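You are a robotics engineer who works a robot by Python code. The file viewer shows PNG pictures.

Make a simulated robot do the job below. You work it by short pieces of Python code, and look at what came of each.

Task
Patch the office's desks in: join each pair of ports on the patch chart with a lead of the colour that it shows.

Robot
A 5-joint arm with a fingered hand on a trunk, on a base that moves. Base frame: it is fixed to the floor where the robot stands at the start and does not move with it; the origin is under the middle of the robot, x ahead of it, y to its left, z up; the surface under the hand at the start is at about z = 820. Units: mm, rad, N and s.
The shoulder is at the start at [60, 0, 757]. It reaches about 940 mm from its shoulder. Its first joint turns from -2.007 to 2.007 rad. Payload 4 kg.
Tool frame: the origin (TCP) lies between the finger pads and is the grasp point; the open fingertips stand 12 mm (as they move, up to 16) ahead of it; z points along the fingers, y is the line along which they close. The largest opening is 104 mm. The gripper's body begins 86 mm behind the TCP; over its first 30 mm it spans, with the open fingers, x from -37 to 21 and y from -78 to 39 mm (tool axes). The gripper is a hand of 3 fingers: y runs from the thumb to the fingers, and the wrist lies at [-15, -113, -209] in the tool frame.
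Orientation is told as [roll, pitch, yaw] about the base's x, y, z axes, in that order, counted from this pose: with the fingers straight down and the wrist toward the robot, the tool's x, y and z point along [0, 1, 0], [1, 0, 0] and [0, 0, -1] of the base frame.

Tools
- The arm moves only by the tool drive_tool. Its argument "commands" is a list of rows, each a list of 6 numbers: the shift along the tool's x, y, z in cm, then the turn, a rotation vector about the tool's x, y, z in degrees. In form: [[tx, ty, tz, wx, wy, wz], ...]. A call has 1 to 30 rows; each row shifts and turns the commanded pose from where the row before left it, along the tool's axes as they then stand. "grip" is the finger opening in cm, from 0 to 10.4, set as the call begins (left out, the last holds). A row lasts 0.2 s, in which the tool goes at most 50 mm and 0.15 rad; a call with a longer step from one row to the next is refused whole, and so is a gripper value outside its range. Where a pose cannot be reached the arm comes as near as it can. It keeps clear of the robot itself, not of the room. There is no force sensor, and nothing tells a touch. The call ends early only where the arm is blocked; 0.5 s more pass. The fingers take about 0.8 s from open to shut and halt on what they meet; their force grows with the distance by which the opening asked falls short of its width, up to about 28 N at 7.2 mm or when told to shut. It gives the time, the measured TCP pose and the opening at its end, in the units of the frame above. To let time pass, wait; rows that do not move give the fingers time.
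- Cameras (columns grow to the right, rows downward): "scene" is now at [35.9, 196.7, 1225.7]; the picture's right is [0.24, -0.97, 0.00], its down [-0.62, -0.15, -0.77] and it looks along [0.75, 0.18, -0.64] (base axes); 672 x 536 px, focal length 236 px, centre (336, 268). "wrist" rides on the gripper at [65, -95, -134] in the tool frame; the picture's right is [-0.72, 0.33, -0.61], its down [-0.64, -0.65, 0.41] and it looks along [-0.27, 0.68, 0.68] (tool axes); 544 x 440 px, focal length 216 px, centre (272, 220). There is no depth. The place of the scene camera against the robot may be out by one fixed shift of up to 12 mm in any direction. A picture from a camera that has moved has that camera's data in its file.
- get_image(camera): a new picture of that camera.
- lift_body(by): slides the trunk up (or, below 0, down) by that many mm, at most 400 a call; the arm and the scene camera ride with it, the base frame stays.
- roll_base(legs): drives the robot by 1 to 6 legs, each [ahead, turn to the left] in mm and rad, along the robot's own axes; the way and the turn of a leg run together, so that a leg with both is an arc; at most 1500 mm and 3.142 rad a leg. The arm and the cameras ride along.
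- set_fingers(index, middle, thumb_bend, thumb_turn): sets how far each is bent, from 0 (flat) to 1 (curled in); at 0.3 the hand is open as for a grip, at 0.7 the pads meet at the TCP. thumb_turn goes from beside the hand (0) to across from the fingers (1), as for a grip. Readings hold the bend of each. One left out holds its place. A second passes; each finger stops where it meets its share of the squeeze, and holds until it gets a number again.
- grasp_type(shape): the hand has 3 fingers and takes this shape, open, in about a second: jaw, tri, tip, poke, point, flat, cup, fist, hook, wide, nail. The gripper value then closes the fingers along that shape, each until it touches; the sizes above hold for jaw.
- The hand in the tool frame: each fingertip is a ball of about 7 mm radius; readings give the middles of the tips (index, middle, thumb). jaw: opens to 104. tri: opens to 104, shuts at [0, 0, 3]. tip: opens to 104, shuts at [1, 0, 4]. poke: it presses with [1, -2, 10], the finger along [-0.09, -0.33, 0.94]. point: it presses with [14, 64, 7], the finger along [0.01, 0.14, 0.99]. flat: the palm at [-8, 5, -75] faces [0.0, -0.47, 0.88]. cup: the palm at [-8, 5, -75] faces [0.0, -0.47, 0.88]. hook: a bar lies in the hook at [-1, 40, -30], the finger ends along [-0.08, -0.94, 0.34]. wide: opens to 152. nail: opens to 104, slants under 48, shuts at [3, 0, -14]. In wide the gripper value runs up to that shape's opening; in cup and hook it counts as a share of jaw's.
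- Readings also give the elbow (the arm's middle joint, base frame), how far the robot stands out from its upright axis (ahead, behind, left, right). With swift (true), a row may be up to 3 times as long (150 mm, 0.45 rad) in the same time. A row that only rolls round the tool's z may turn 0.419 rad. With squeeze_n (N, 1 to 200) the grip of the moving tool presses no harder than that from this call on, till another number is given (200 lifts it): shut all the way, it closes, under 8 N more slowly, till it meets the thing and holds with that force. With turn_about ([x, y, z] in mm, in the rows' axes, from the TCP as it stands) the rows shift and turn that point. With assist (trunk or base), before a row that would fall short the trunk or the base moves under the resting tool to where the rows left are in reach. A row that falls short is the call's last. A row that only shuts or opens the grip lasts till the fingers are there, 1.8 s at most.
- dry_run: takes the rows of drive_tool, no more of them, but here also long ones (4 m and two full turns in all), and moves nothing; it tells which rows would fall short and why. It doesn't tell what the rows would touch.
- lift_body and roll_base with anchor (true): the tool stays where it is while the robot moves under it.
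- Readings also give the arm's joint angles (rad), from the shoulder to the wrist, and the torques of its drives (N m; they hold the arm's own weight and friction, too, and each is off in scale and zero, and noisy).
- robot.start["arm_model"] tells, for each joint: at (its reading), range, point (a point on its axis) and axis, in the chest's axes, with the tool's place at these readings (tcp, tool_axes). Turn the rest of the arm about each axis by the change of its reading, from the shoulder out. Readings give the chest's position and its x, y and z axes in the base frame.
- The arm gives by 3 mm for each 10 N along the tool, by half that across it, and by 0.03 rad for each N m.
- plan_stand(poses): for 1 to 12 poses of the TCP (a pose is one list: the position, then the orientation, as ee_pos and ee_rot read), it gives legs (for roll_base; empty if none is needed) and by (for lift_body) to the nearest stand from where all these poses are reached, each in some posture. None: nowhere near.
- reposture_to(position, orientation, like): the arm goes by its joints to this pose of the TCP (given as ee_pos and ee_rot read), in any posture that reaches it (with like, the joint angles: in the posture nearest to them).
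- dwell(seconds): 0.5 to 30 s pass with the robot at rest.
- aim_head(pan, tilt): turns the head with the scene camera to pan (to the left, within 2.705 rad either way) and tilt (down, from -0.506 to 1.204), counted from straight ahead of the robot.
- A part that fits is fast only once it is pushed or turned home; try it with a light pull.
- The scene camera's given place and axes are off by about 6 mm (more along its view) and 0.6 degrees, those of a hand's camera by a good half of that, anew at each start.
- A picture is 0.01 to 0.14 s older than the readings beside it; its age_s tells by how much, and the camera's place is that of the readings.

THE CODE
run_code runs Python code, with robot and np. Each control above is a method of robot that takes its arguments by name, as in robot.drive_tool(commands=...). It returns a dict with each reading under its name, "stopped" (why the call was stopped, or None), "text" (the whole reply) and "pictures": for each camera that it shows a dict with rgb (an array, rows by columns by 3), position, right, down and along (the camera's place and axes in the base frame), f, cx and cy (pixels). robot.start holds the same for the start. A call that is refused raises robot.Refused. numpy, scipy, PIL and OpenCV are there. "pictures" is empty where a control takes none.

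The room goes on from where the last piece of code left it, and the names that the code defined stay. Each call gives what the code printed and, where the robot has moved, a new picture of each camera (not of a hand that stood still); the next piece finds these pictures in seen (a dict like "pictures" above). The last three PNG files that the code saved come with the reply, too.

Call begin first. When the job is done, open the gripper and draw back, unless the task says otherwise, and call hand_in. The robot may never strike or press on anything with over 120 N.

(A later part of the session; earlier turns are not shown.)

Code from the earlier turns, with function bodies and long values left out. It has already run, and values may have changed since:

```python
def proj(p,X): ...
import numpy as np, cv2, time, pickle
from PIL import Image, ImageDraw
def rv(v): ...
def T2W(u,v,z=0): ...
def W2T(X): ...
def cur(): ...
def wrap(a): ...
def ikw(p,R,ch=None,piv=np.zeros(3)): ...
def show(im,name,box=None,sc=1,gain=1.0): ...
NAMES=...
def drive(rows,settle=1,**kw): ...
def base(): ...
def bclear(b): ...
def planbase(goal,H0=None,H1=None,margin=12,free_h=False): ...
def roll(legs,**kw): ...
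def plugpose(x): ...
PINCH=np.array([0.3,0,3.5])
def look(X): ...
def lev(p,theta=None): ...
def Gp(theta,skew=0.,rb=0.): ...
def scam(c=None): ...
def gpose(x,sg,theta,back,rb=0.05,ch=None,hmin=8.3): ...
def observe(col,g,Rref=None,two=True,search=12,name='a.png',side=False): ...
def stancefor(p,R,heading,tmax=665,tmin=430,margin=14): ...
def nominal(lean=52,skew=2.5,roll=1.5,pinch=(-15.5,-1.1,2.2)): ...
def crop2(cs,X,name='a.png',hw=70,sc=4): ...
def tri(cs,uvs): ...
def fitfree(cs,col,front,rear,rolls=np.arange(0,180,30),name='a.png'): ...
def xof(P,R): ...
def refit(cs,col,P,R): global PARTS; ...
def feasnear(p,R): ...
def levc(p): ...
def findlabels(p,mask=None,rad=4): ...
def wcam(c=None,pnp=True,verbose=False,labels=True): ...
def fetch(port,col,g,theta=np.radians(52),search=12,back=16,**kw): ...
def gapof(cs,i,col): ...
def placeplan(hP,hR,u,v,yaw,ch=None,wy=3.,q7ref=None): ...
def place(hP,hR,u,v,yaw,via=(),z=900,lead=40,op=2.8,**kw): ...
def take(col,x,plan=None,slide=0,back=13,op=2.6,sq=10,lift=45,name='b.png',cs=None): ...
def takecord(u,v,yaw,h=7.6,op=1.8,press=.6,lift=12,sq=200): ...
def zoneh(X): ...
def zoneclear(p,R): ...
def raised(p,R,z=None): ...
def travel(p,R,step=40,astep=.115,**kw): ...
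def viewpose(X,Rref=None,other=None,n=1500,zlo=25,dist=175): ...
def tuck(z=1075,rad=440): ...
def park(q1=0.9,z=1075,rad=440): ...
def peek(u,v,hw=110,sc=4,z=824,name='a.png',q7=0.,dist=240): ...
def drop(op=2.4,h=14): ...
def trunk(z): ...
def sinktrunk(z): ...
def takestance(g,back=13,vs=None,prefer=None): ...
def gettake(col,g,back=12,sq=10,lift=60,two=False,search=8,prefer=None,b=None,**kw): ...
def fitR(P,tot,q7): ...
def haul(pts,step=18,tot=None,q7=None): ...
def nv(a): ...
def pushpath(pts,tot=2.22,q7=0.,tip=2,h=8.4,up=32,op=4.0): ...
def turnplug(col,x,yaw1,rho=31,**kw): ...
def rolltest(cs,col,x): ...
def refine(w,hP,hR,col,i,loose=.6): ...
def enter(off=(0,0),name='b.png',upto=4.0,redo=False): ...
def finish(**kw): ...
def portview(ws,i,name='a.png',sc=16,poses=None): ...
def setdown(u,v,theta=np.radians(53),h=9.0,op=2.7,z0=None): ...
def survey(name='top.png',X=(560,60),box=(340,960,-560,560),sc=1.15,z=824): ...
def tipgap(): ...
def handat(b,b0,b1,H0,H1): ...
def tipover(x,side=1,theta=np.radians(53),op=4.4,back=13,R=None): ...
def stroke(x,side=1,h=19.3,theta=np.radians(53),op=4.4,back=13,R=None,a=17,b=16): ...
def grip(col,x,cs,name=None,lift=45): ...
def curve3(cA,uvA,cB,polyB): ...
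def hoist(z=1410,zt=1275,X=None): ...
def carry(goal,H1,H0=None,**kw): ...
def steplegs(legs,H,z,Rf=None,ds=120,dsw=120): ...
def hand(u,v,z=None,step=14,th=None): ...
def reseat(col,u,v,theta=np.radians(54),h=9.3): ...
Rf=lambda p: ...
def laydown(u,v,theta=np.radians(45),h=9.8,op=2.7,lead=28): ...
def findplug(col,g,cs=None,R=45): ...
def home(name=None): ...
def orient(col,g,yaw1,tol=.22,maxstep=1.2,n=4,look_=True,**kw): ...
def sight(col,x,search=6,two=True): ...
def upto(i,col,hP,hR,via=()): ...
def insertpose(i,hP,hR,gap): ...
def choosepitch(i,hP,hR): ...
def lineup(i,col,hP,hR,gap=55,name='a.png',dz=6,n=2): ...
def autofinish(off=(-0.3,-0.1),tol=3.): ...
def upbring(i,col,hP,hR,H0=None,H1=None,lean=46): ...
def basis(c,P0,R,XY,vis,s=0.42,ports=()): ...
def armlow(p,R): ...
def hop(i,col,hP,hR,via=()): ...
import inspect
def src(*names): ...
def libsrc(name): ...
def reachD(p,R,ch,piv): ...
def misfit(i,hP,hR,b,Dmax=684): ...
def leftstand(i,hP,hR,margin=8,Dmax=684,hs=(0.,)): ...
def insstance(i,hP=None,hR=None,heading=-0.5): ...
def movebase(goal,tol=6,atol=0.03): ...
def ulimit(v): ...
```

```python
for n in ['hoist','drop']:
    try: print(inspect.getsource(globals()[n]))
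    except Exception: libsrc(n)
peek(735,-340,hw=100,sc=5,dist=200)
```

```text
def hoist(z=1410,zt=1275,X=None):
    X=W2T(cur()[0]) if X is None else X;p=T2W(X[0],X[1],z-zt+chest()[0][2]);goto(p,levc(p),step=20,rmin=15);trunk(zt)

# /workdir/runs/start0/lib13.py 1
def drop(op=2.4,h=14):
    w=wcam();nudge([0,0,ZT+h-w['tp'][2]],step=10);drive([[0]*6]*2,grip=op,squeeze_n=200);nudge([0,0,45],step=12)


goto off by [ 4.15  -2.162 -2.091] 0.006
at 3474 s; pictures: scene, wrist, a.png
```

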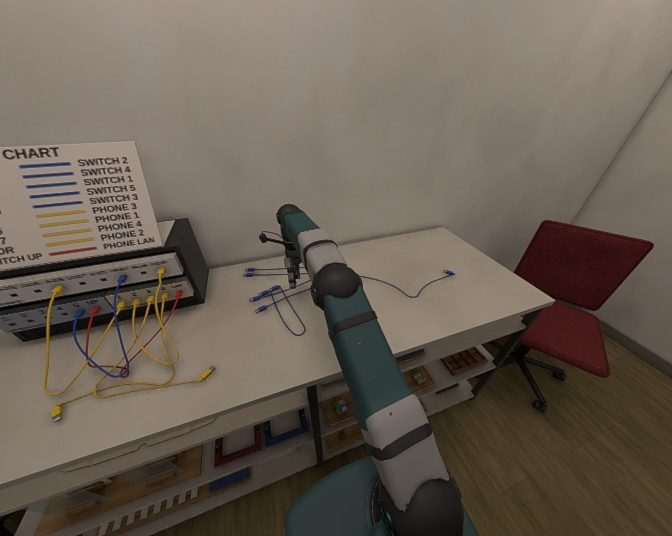

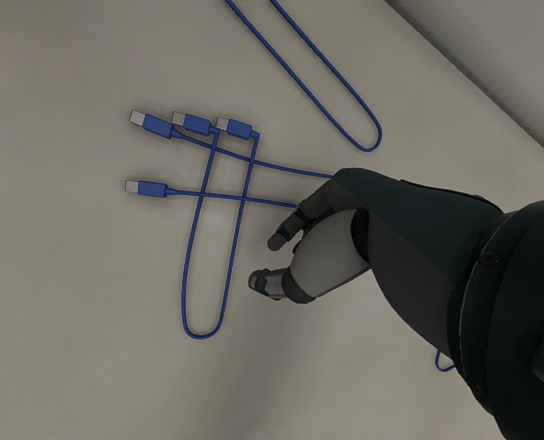

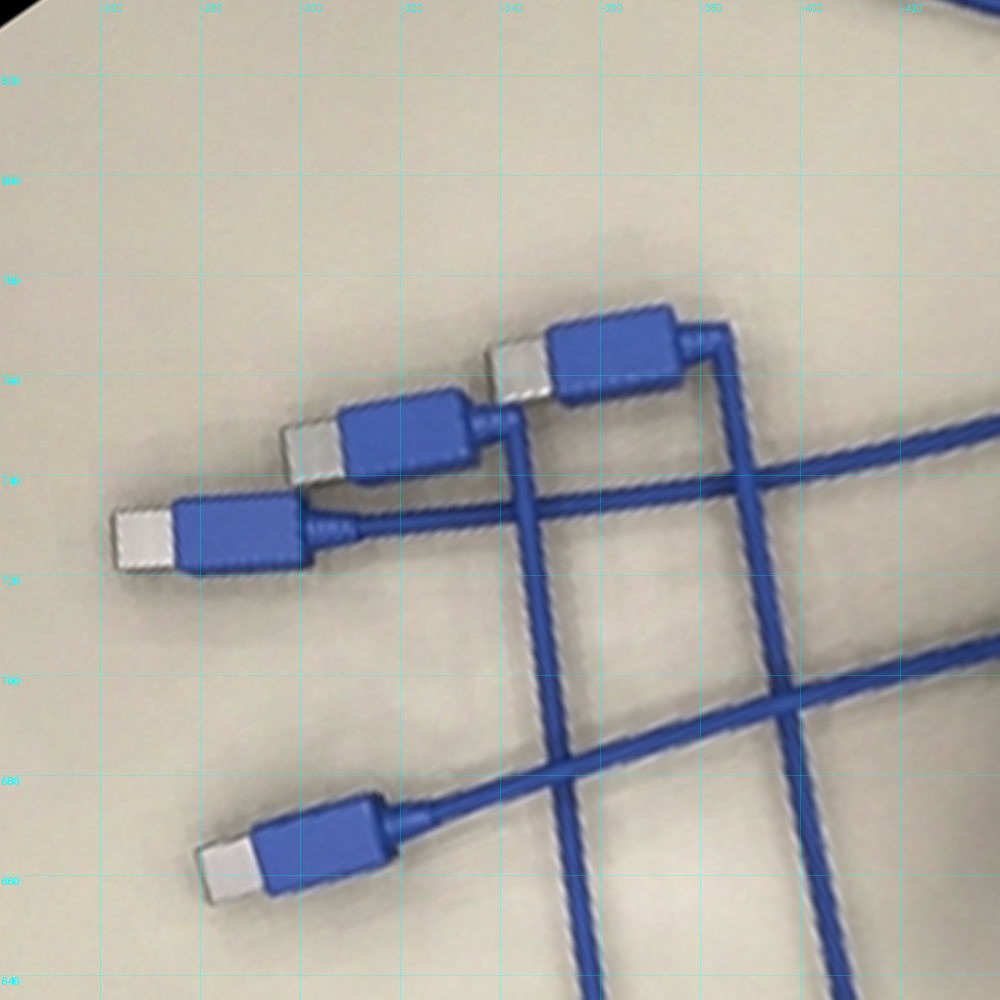

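```python
def leanstand(g,theta,back=13,Dmax=678,hs=(0.,.5,-.5,1.0,1.4),sg=1):
    g=np.r_[g,np.zeros(6-len(g))];P0,Rp=plugpose(g);R=(Rp if sg>0 else Rp@rv([0,0,np.pi]))@Gp(np.radians(theta),0.,0.);p=P0-back*Rp[:,0]-R@PINCH;out=[]
    for h in hs:
        b=stancefor(p,R,h,tmax=Dmax,margin=12)
        if b is not None: out.append(b)
    return out
g=np.array([762.5,-350,np.radians(98)])
for th in(10,20,25,30,40): print(th,[np.round(b,1).tolist() for b in leanstand(g,th)])
libsrc('take');print(levc(cur()[0]), np.degrees(np.arccos(-levc(cur()[0])[2,2])))
```

```text
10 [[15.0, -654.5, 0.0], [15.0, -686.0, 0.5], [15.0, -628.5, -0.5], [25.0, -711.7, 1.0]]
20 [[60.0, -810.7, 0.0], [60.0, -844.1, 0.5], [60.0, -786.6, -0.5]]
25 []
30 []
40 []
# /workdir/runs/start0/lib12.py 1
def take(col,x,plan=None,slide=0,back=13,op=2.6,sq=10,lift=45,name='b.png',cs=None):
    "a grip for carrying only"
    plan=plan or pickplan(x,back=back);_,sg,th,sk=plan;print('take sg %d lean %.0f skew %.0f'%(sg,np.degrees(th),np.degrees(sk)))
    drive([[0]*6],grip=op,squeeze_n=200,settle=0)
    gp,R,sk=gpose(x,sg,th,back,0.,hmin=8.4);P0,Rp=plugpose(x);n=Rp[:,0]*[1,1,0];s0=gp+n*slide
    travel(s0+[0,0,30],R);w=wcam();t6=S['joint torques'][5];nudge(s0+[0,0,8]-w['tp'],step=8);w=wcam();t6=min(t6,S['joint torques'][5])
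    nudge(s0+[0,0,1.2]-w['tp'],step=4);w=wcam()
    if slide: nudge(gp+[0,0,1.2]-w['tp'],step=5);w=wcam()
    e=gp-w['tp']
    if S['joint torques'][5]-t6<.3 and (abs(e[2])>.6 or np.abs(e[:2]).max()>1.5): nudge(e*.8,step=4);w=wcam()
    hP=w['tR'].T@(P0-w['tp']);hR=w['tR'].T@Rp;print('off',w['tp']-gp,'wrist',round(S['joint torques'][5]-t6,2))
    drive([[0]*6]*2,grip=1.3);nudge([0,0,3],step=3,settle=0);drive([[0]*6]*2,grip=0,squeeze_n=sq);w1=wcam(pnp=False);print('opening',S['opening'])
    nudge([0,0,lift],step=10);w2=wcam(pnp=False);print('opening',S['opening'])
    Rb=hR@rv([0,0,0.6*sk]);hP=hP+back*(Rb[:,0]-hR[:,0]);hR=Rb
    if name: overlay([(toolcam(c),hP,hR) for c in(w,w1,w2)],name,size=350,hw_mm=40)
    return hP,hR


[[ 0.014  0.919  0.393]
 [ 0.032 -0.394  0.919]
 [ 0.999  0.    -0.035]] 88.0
at 3474 s; pictures: none, as the robot has not moved
```

```python
tuck();movebase([60,-811,0]);print(base())
trunk(1000)
g=np.array([762.5,-350,np.radians(98),0,0,0]);th=np.radians(20)
x,cs=observe('b',g,Rref=gpose(g,1,th,14)[1],two=True,search=5)
print(np.degrees(gpose(x,1,th,14,0.)[2]))
```

```text
[  57.655 -814.826   -0.02 ]
plug [ 762.3 -349.1] yaw 97.1 lift -2.3 pitch -8.3 roll -1.3 rms 0.16
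10.769861187872644
at 3495 s; pictures: scene, wrist, a.png
```

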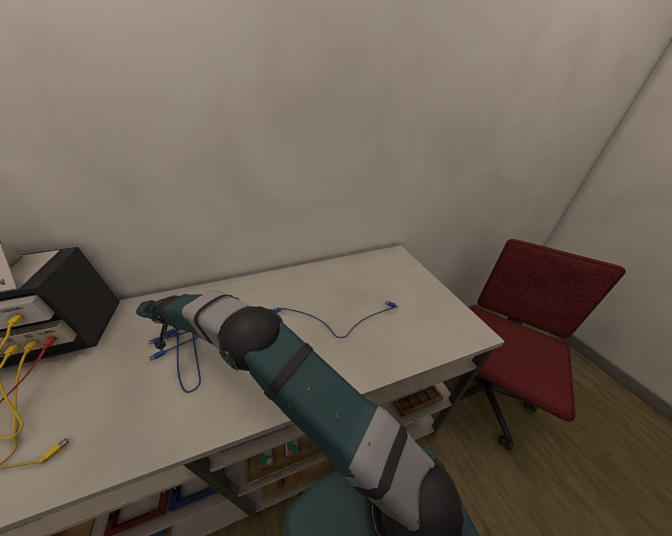

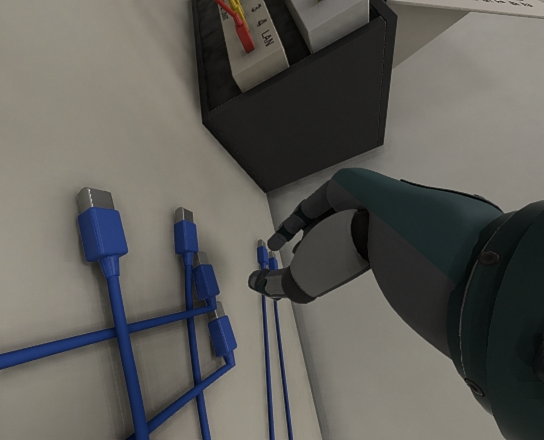

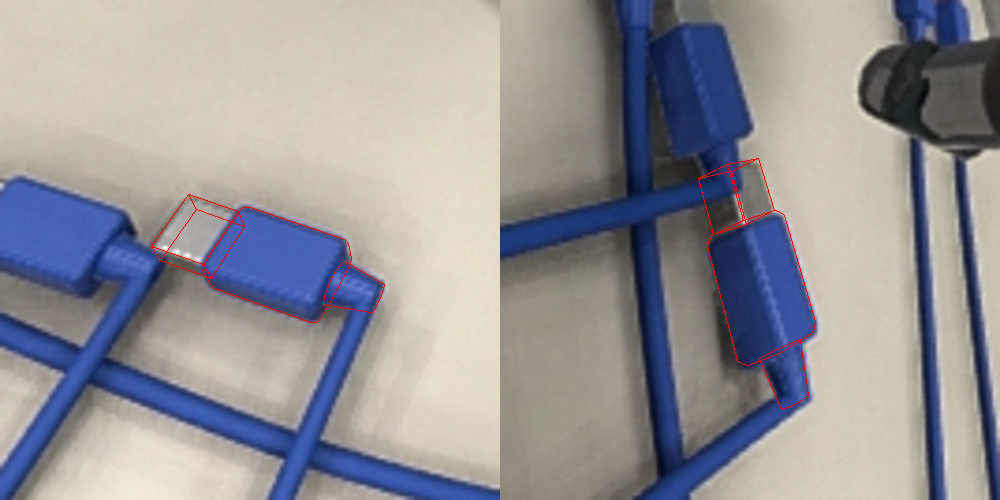

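```python
x[3]=0.;th=np.radians(28);sk=gpose(x,1,th,13,0.)[2];print(np.degrees(sk),ikw(*gpose(x,1,th,13,0.)[:2])[:2])
hP,hR=take('b',x,plan=(0,1,th,sk),back=13,op=2.2,lift=40);print(tipgap())
```

```text
1.7972311770415639 (array([-0.591,  1.03 ,  0.989,  0.385,  0.525]), True)
take sg 1 lean 28 skew 2
off [1.395 0.202 0.253] wrist 0.2
opening 13.5
opening 13.3
24.9
at 3506 s; pictures: scene, wrist, b.png
```

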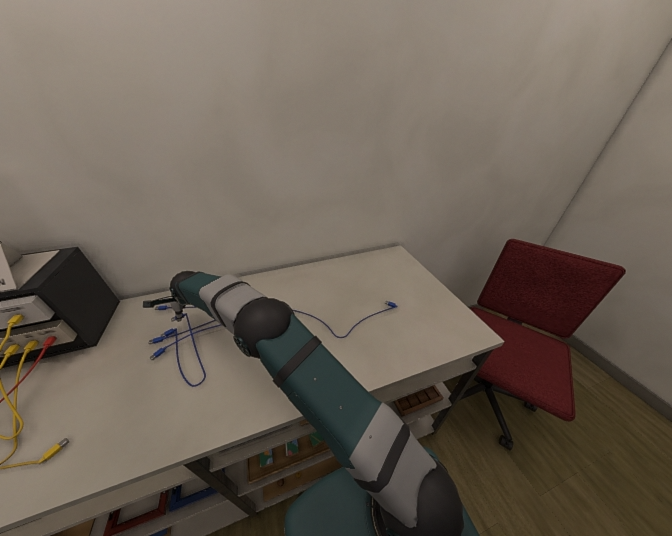

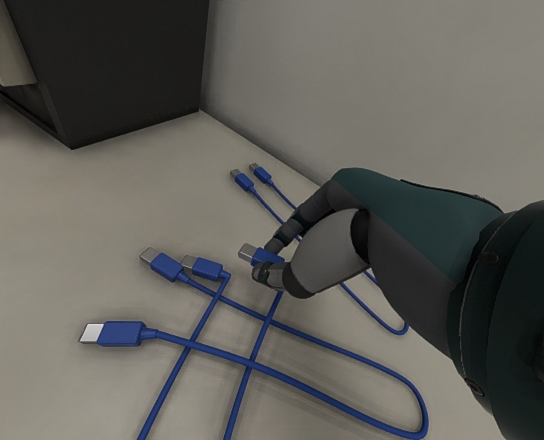

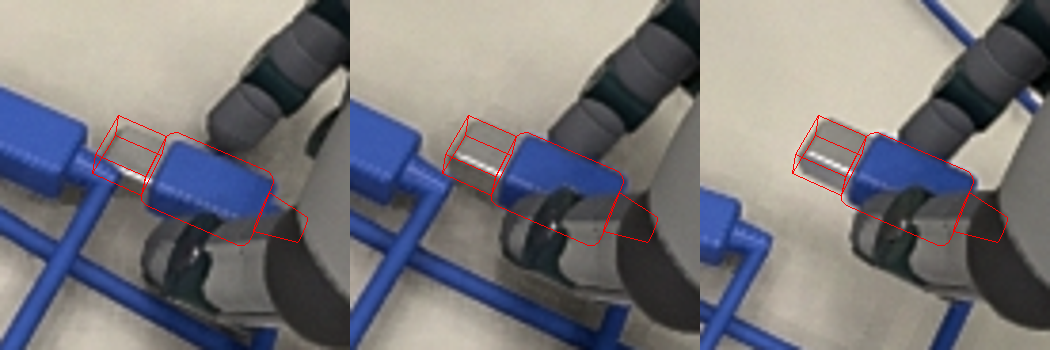

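```python
look(T2W(680,-400,850))
ims=[]
def snap(X=(680,-400,850),hw=110,sc=2):
    c=scam();p=proj(c,T2W(*X));x0,y0=int(p[0])-hw,int(p[1])-hw
    return np.array(Image.fromarray(c['rgb']).crop((x0,y0,x0+2*hw,y0+2*hw)).resize((2*hw*sc,2*hw*sc),Image.LANCZOS))
for z,th_ in((930,28),(1000,40),(1070,50)):
    hand(755,-375,z,step=10,th=th_);w=wcam();ims.append(w['rgb'])
show(np.hstack(ims),'a.png');print(tipgap())
```

```text
24.8
at 3513 s; pictures: scene, wrist, a.png
```

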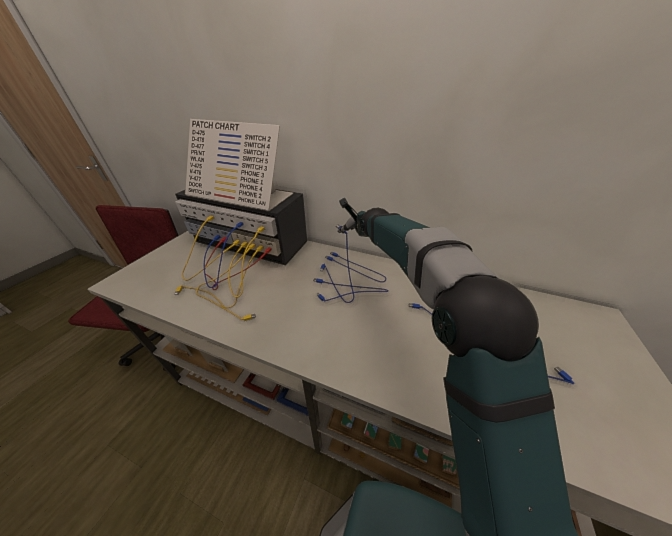

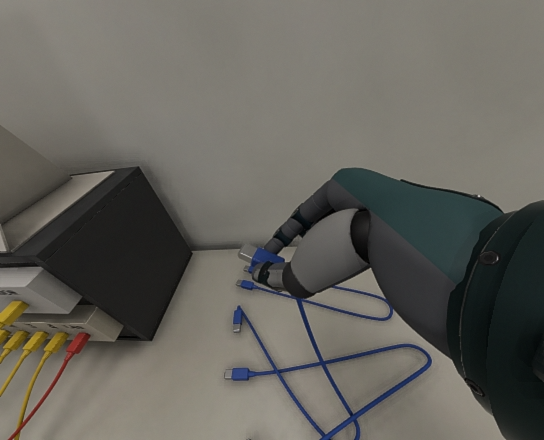

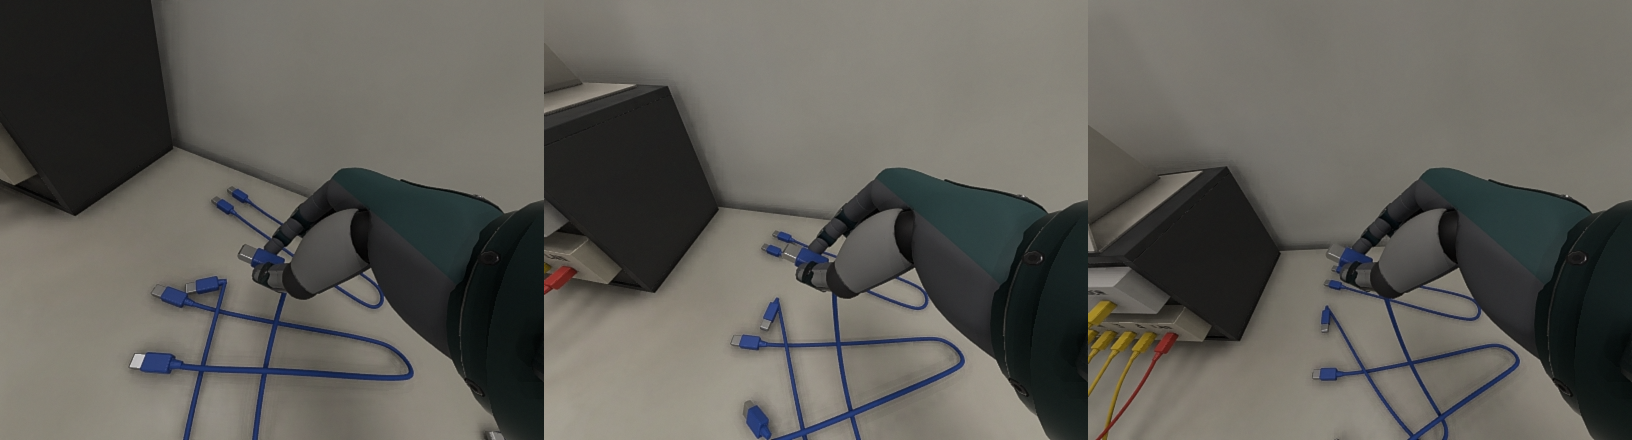

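```python
ims=[snap(hw=80,sc=3)]
hand(765,-375,1130,step=10,th=60);ims.append(snap(hw=80,sc=3))
trunk(1060);ims.append(snap(hw=80,sc=3))
show(np.hstack(ims),'a.png');print(tipgap(),W2T(cur()[0]))
```

```text
24.8 [ 764.513 -374.02  1192.1  ]
at 3516 s; pictures: scene, wrist, a.png
```

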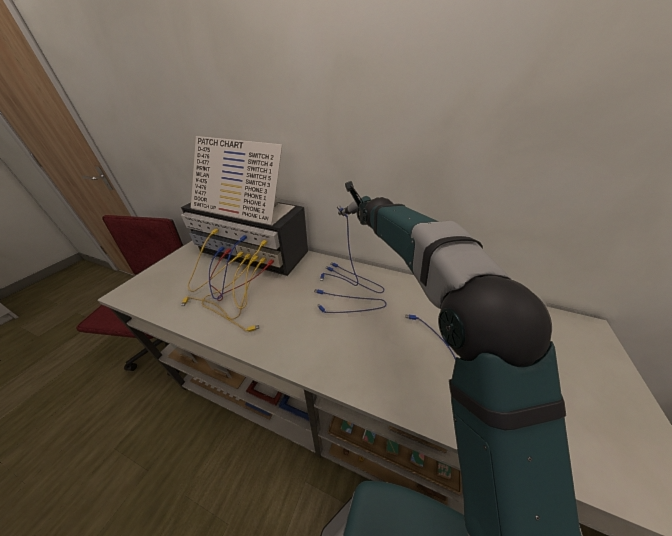

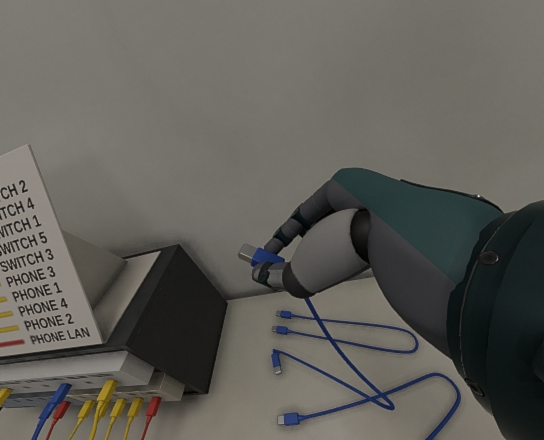

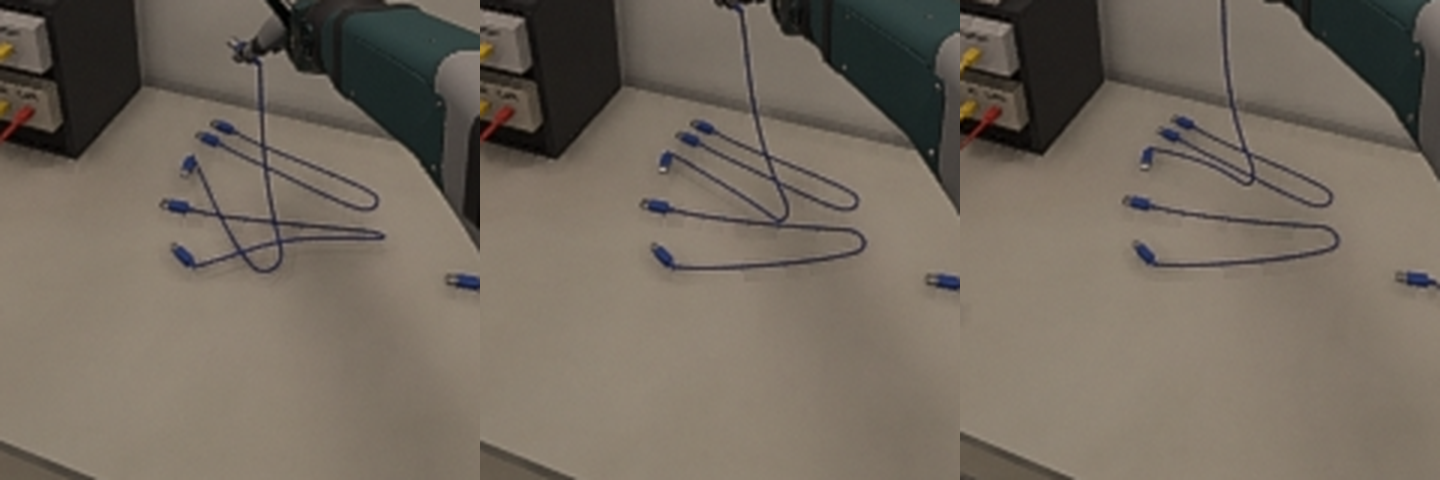

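```python
trunk(1320)
look(T2W(700,-380,1100))
hand(680,-400,1450,step=12,th=80)
ims=[snap((700,-400,1150),hw=130,sc=3)]
show(np.hstack(ims),'a.png');print(tipgap(),W2T(cur()[0]))
```

```text
24.8 [ 679.752 -399.982 1451.7  ]
at 3523 s; pictures: scene, wrist, a.png
```

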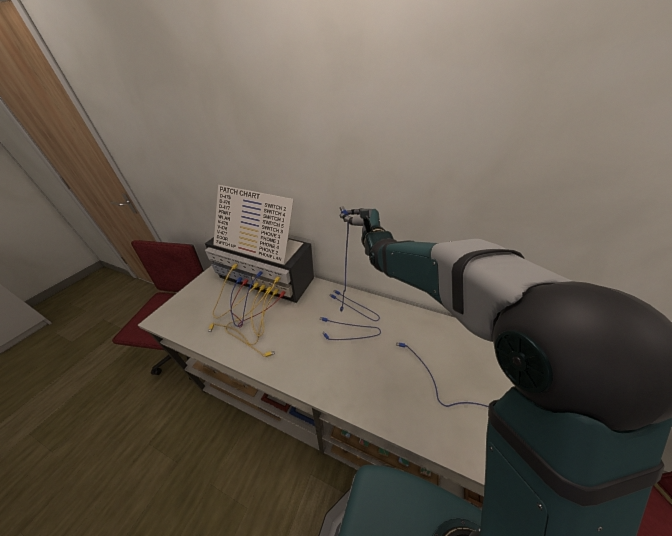

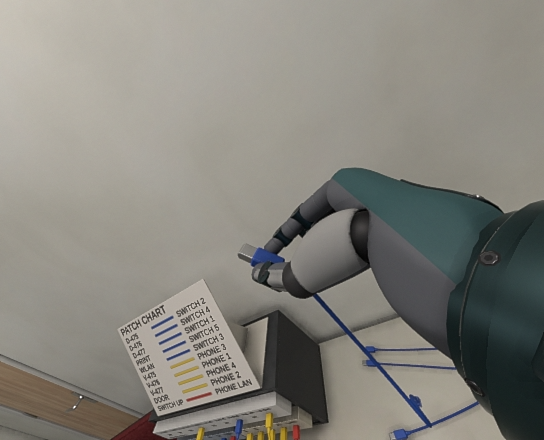

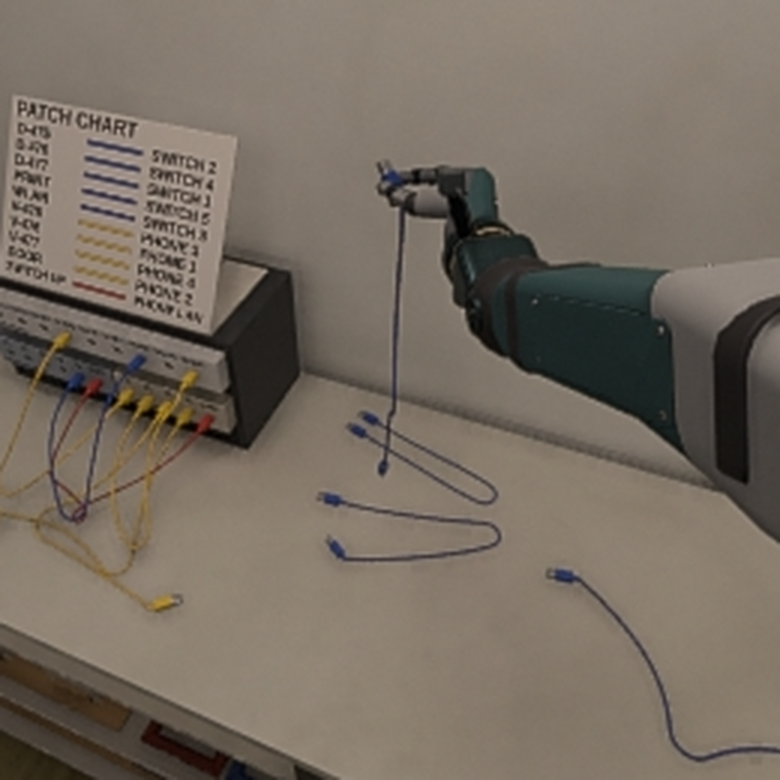

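```python
i=NAMES.index('S4');goal=insstance(i,*nominal(49,0));print(goal)
hand(520,-420,1450,step=14,th=80)
carry(goal,(480,440),(500,-420),z=1450,Rf=lambda p:lev(p,np.radians(80)),ds=200,dsw=200)
print(base(),bclear(base()),tipgap())
look(T2W(480,400,1050));drive([[0]*6]*8)
ims=[snap((480,400,1150),hw=150,sc=3)];show(np.hstack(ims),'a.png');print(W2T(cur()[0]))
```

```text
[ 31.762 817.023   0.   ]
legs [[-300.0, 0.0], [0.0, 0.95], [404.99, 0.0], [0.0, -2.37], [-1310.37, 0.0], [0.0, 1.44], [200.0, 0.0]]
Traceback (most recent call last):
  File "code232", line 3, in <module>
    carry(goal,(480,440),(500,-420),z=1450,Rf=lambda p:lev(p,np.radians(80)),ds=200,dsw=200)
    ~~~~~^^^^^^^^^^^^^^^^^^^^^^^^^^^^^^^^^^^^^^^^^^^^^^^^^^^^^^^^^^^^^^^^^^^^^^^^^^^^^^^^^^^
  File "code163", line 4, in carry
    try: return _carry(goal,H1,H0,**kw)
                ~~~~~~^^^^^^^^^^^^^^^^^
ValueError: target out of reach [ 0.785 -0.378  2.58  -0.493  1.466]
at 3561 s; pictures: scene, wrist
```

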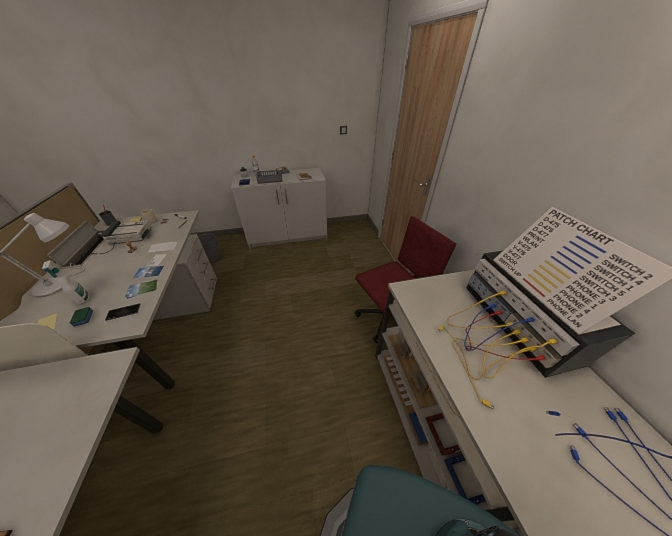

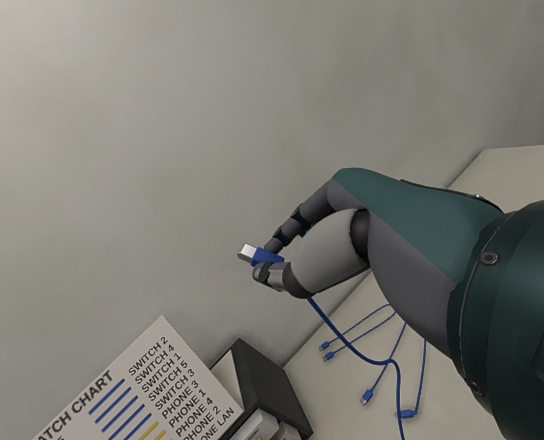

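```python
print(base(),W2T(cur()[0]),tipgap())
b=base()
print(planbase([-110,700,-1.57],(500,-420),(490,420)))
```

```text
[   2.042 -478.92     0.943] [ 538.849 -363.926 1449.   ] 24.6
[(0, np.float64(-2.4193242082041113)), (np.float64(-1184.232547592174), 0), (0, np.float64(-0.09395719518802004))]
at 3561 s; pictures: none, as the robot has not moved
```

```python
R80=lambda p:lev(p,np.radians(80))
steplegs([(-190,0)],(520,-400),1450,Rf=R80,ds=100)
print(base())
carry([-130,760,-1.57],(470,430),(480,-400),z=1450,Rf=R80,ds=200,dsw=200)
print(base())
carry(goal,(480,440),(480,430),z=1450,Rf=R80,ds=120,dsw=150)
print(base(),bclear(base()),tipgap())
hand(480,440,1450,th=80)
look(T2W(480,400,1050));drive([[0]*6]*8)
ims=[snap((480,400,1150),hw=150,sc=3)];show(np.hstack(ims),'a.png');print(W2T(cur()[0]))
```

```text
[-109.288 -630.056    0.943]
legs [[0.0, 0.25], [298.72, 0.0], [0.0, -2.65], [-1119.62, 0.0], [0.0, -0.12]]
Traceback (most recent call last):
  File "code234", line 4, in <module>
    carry([-130,760,-1.57],(470,430),(480,-400),z=1450,Rf=R80,ds=200,dsw=200)
    ~~~~~^^^^^^^^^^^^^^^^^^^^^^^^^^^^^^^^^^^^^^^^^^^^^^^^^^^^^^^^^^^^^^^^^^^^
  File "code163", line 4, in carry
    try: return _carry(goal,H1,H0,**kw)
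                ~~~~~~^^^^^^^^^^^^^^^^^
ValueError: target out of reach [ 1.29  -0.353  2.561 -0.499  1.464]
at 3577 s; pictures: scene, wrist
```

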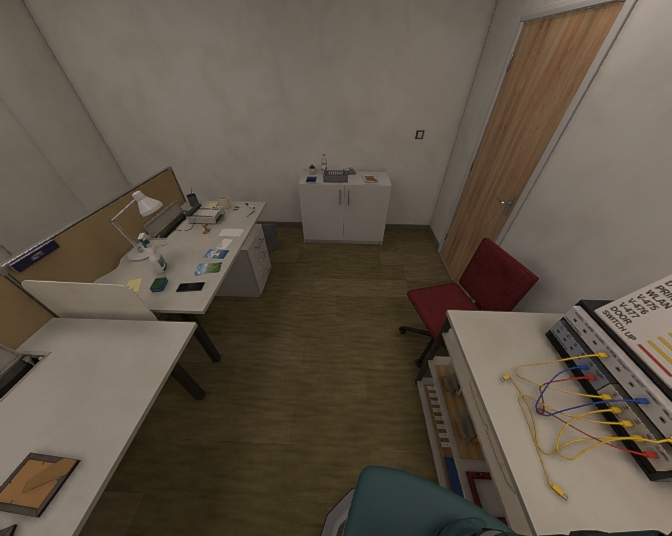

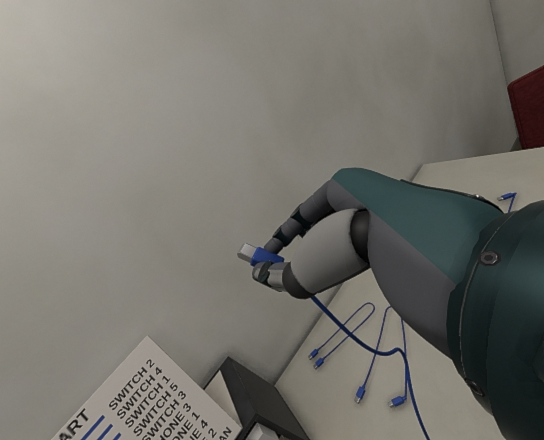

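```python
print(base(),W2T(cur()[0]))
def toleft(goal,H=(480,440),z=1450,ub=-130):
    "hanging lead: along the front strip to the left stand"
    b=base();Hh=W2T(cur()[0])[:2];Hh=np.array([max(Hh[0],560),Hh[1]])
    # face left, a little away from the table
    e=np.array([ub,H[1]-60])-b[:2];h=np.arctan2(e[1],e[0]);steplegs([(0,h-b[2])],Hh,z,Rf=R80,dsw=170)
    while True:
        b=base();e=np.array([ub,H[1]-60])-b[:2];d=e@nv(b[2])
        if d<20: break
        a=wrap(np.arctan2(e[1],e[0])-b[2])
        if abs(a*d)>25: roll([(0,a)]);b=base()
        hand(max(H[0],b[0]+555),b[1]+70,z,step=18,th=80);roll([(min(d,330),0)])
    b=base();print(b,W2T(cur()[0]))
    e=b[:2]-np.array([ub,goal[1]]);h=np.arctan2(e[1],e[0])
    steplegs([(0,h-b[2])],H,z,Rf=R80,dsw=170);steplegs([(-np.linalg.norm(e),0)],H,z,Rf=R80,ds=150)
    b=base();e=goal[:2]-b[:2];steplegs([(0,np.arctan2(e[1],e[0])-b[2])],H,z,Rf=R80,dsw=170)
    b=base();steplegs([((goal[:2]-b[:2])@nv(b[2]),0)],(H[0]+40,H[1]-30),z,Rf=R80,ds=90)
    if abs(wrap(goal[2]-base()[2]))>.05: roll([(0,wrap(goal[2]-base()[2]))])
    hand(*H,z,th=80);print(base(),bclear(base()),tipgap())
toleft(goal)
look(T2W(480,400,1050));drive([[0]*6]*8)
ims=[snap((480,400,1150),hw=150,sc=3)];show(np.hstack(ims),'a.png');print(W2T(cur()[0]))
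```

```text
[  -3.84  -355.891    1.203] [ 507.23 -331.18 1451.5 ]
[-127.037  379.909    1.738] [ 465.276  450.456 1451.   ]
[ 30.964 817.519   0.007] 9.034404495613046 23.0
[ 478.505  440.636 1450.1  ]
at 3673 s; pictures: scene, wrist, a.png
```

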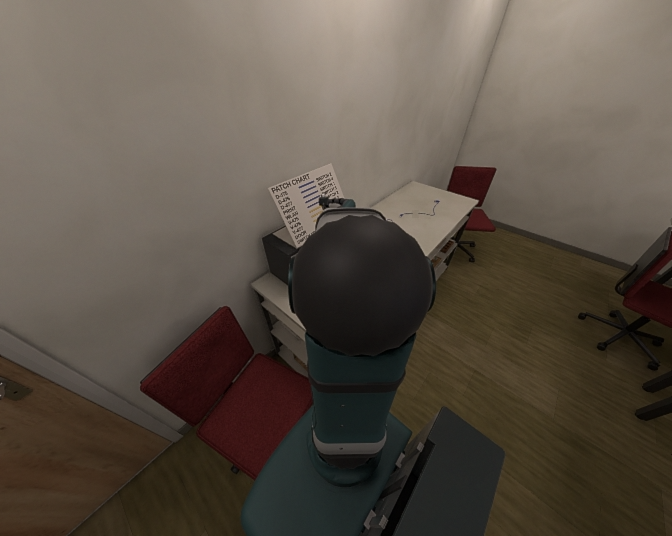

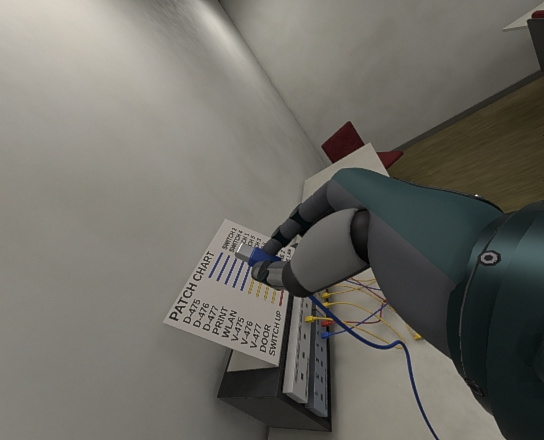

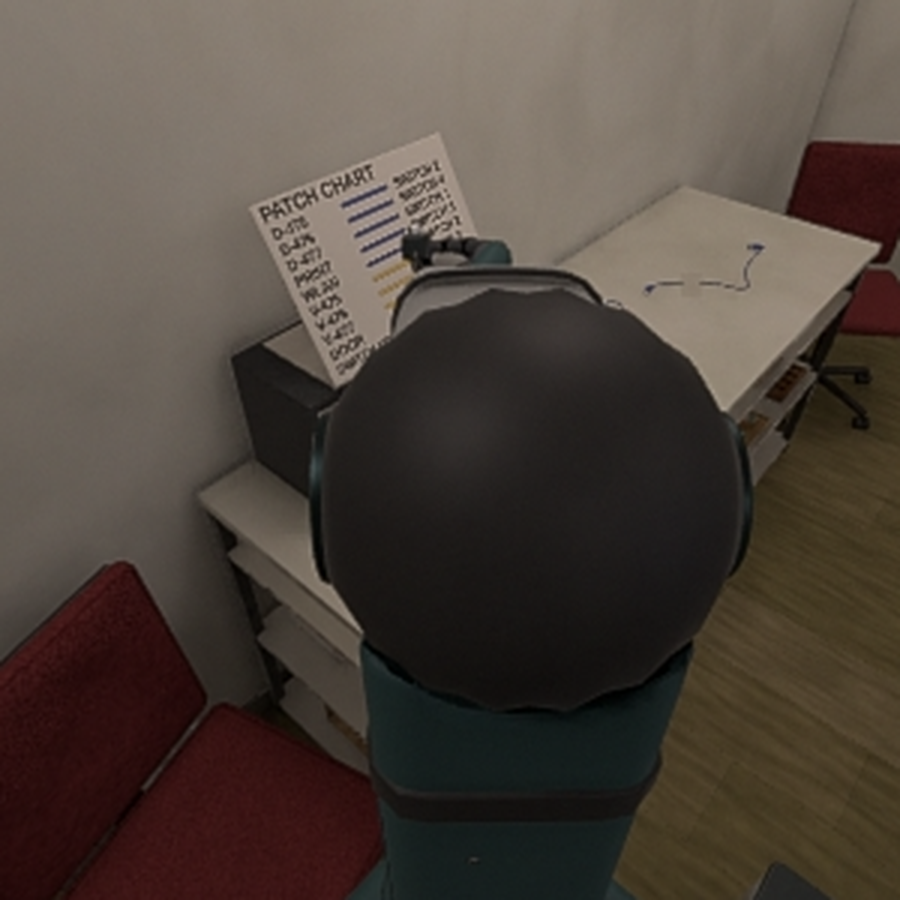

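```python
hand(490,420,1420,th=58,step=10);trunk(1290)
ims=[]
for k in range(3):
    drive([[0]*6]);w=wcam();ims.append(w['rgb'])
show(np.hstack(ims),'a.png');print(tipgap(),W2T(cur()[0]))
```

```text
23.0 [ 489.711  421.229 1389.1  ]
at 3677 s; pictures: scene, wrist, a.png
```

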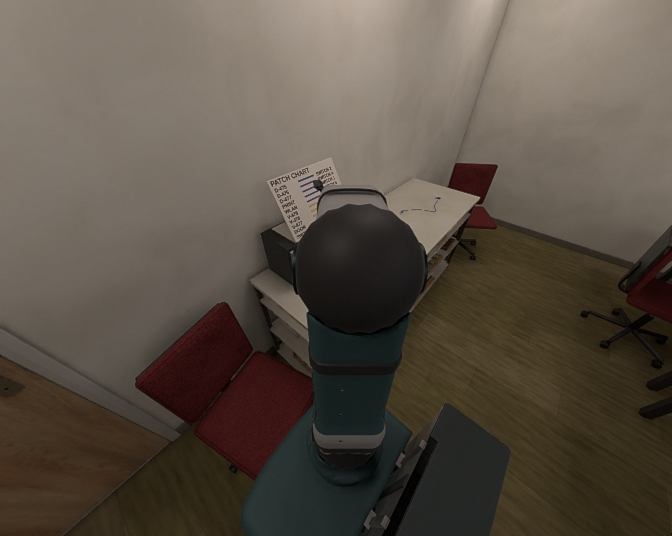

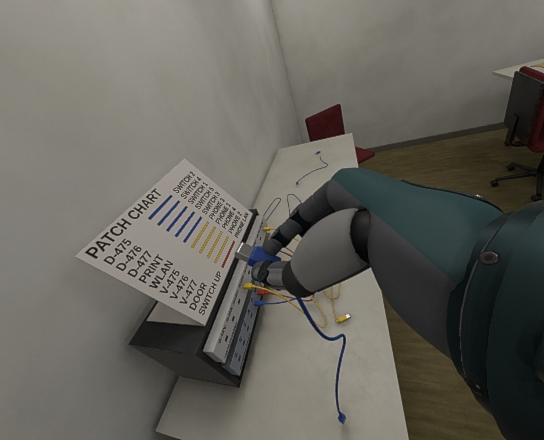

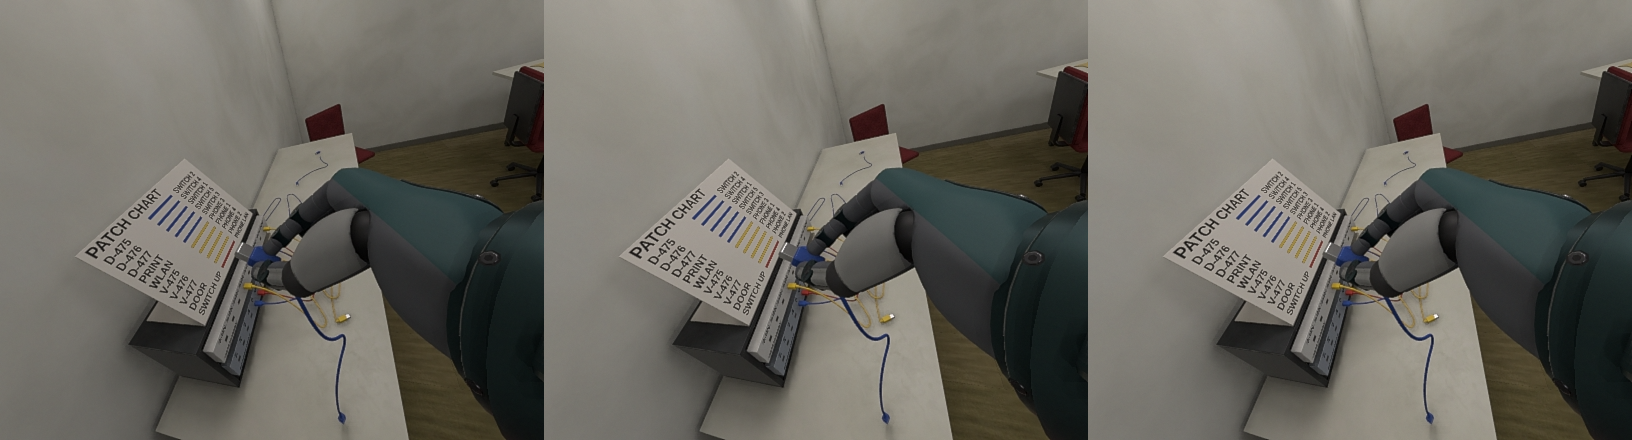

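```python
def onz(c,px,z):
    d=c['along']+c['right']*(px[0]-c['cx'])/c['f']+c['down']*(px[1]-c['cy'])/c['f'];return W2T(c['position']+d*(z-c['position'][2])/d[2])
print(onz(w,(342,418),860),onz(w,(342,418),890))
ims=[]
hand(490,450,1365,th=58,step=10);ims.append(wcam()['rgb'])
hand(490,400,1335,th=58,step=10);ims.append(wcam()['rgb'])
hand(490,310,1295,th=58,step=10);ims.append(wcam()['rgb'])
show(np.hstack(ims),'a.png');print(tipgap(),W2T(cur()[0]))
```

```text
[486.295 437.586 860.   ] [483.41  441.855 890.   ]
23.0 [ 489.816  310.048 1296.3  ]
at 3683 s; pictures: scene, wrist, a.png
```

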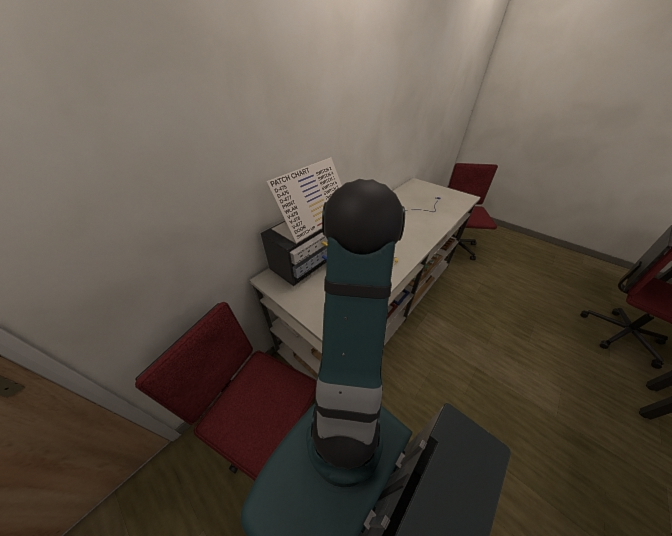

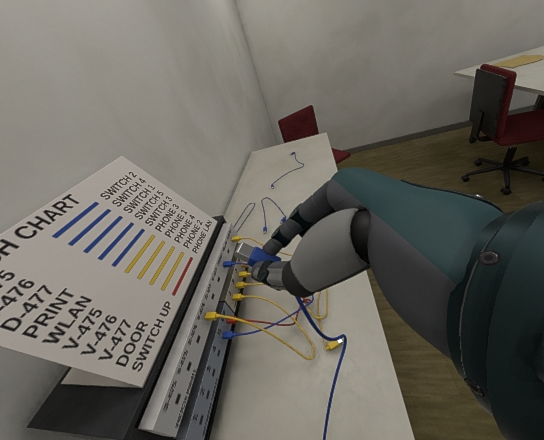

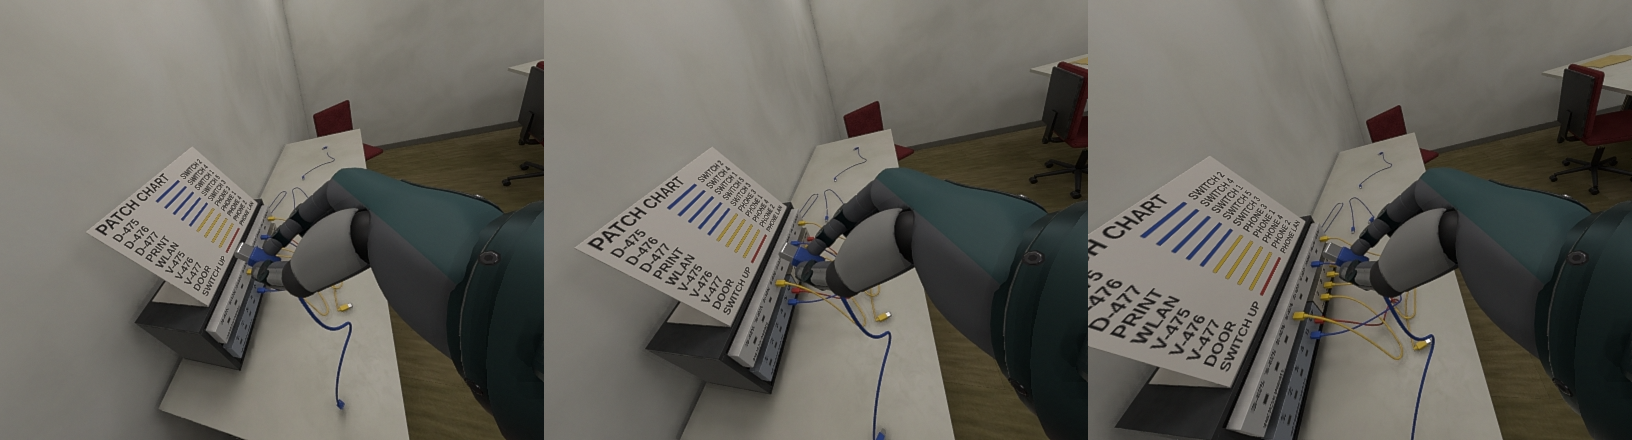

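```python
ims=[]
hand(500,255,1250,th=52,step=10);trunk(1200);ims.append(wcam()['rgb'])
hand(525,255,1130,th=45,step=10);trunk(1110);ims.append(wcam()['rgb'])
show(np.hstack(ims),'a.png');print(tipgap(),W2T(cur()[0]))
```

```text
23.0 [ 525.556  254.572 1040.9  ]
at 3690 s; pictures: scene, wrist, a.png
```

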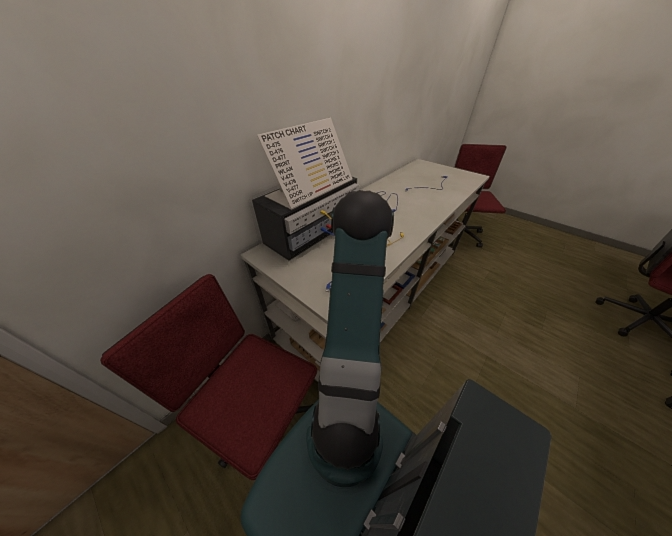

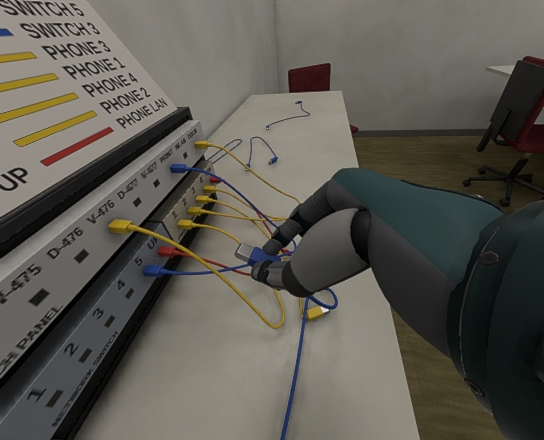

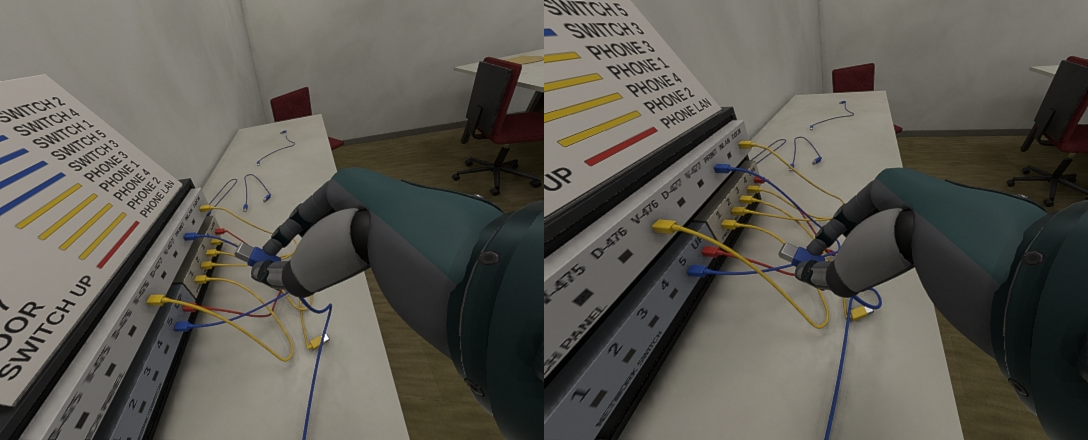

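```python
ims=[]
hand(590,305,1020,th=45,step=10);ims.append(wcam()['rgb']);trunk(1050)
hand(640,325,930,th=45,step=10);ims.append(wcam()['rgb']);
show(np.hstack(ims),'a.png');print(tipgap(),W2T(cur()[0]))
```

```text
23.0 [641.425 326.54  930.   ]
at 3695 s; pictures: scene, wrist, a.png
```

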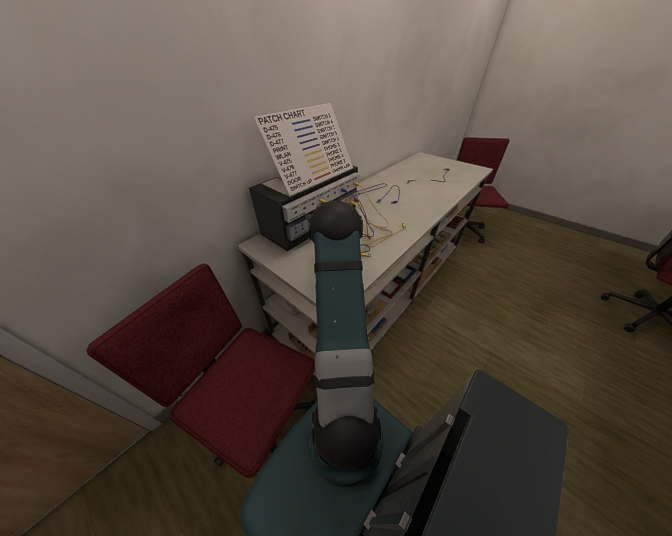

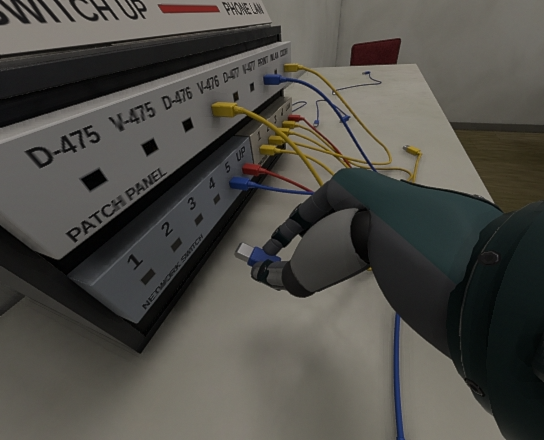

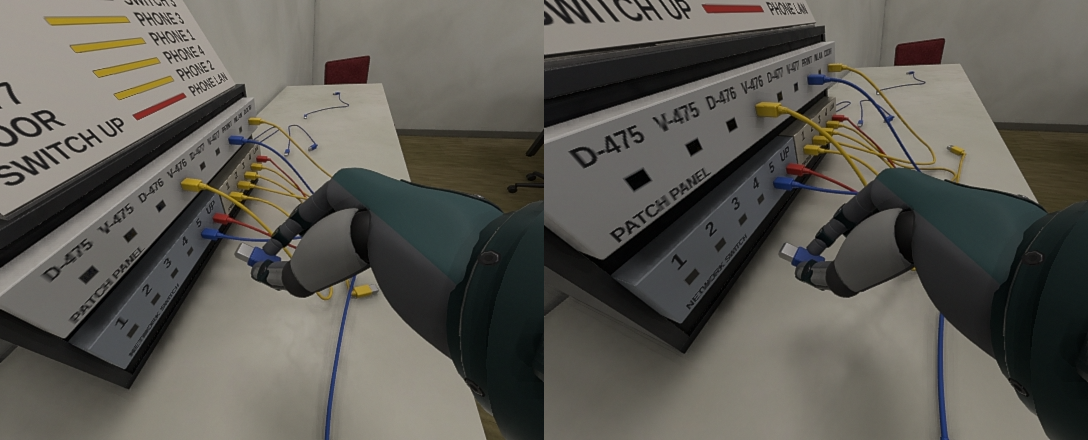

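```python
hand(650,330,960,th=45,step=10);trunk(975)
g=laydown(690,335,theta=np.radians(40));print(g)
peek(540,360,hw=200,sc=2.5,dist=300)
```

```text
[701.889 336.626   0.136]
at 3711 s; pictures: scene, wrist, a.png
```

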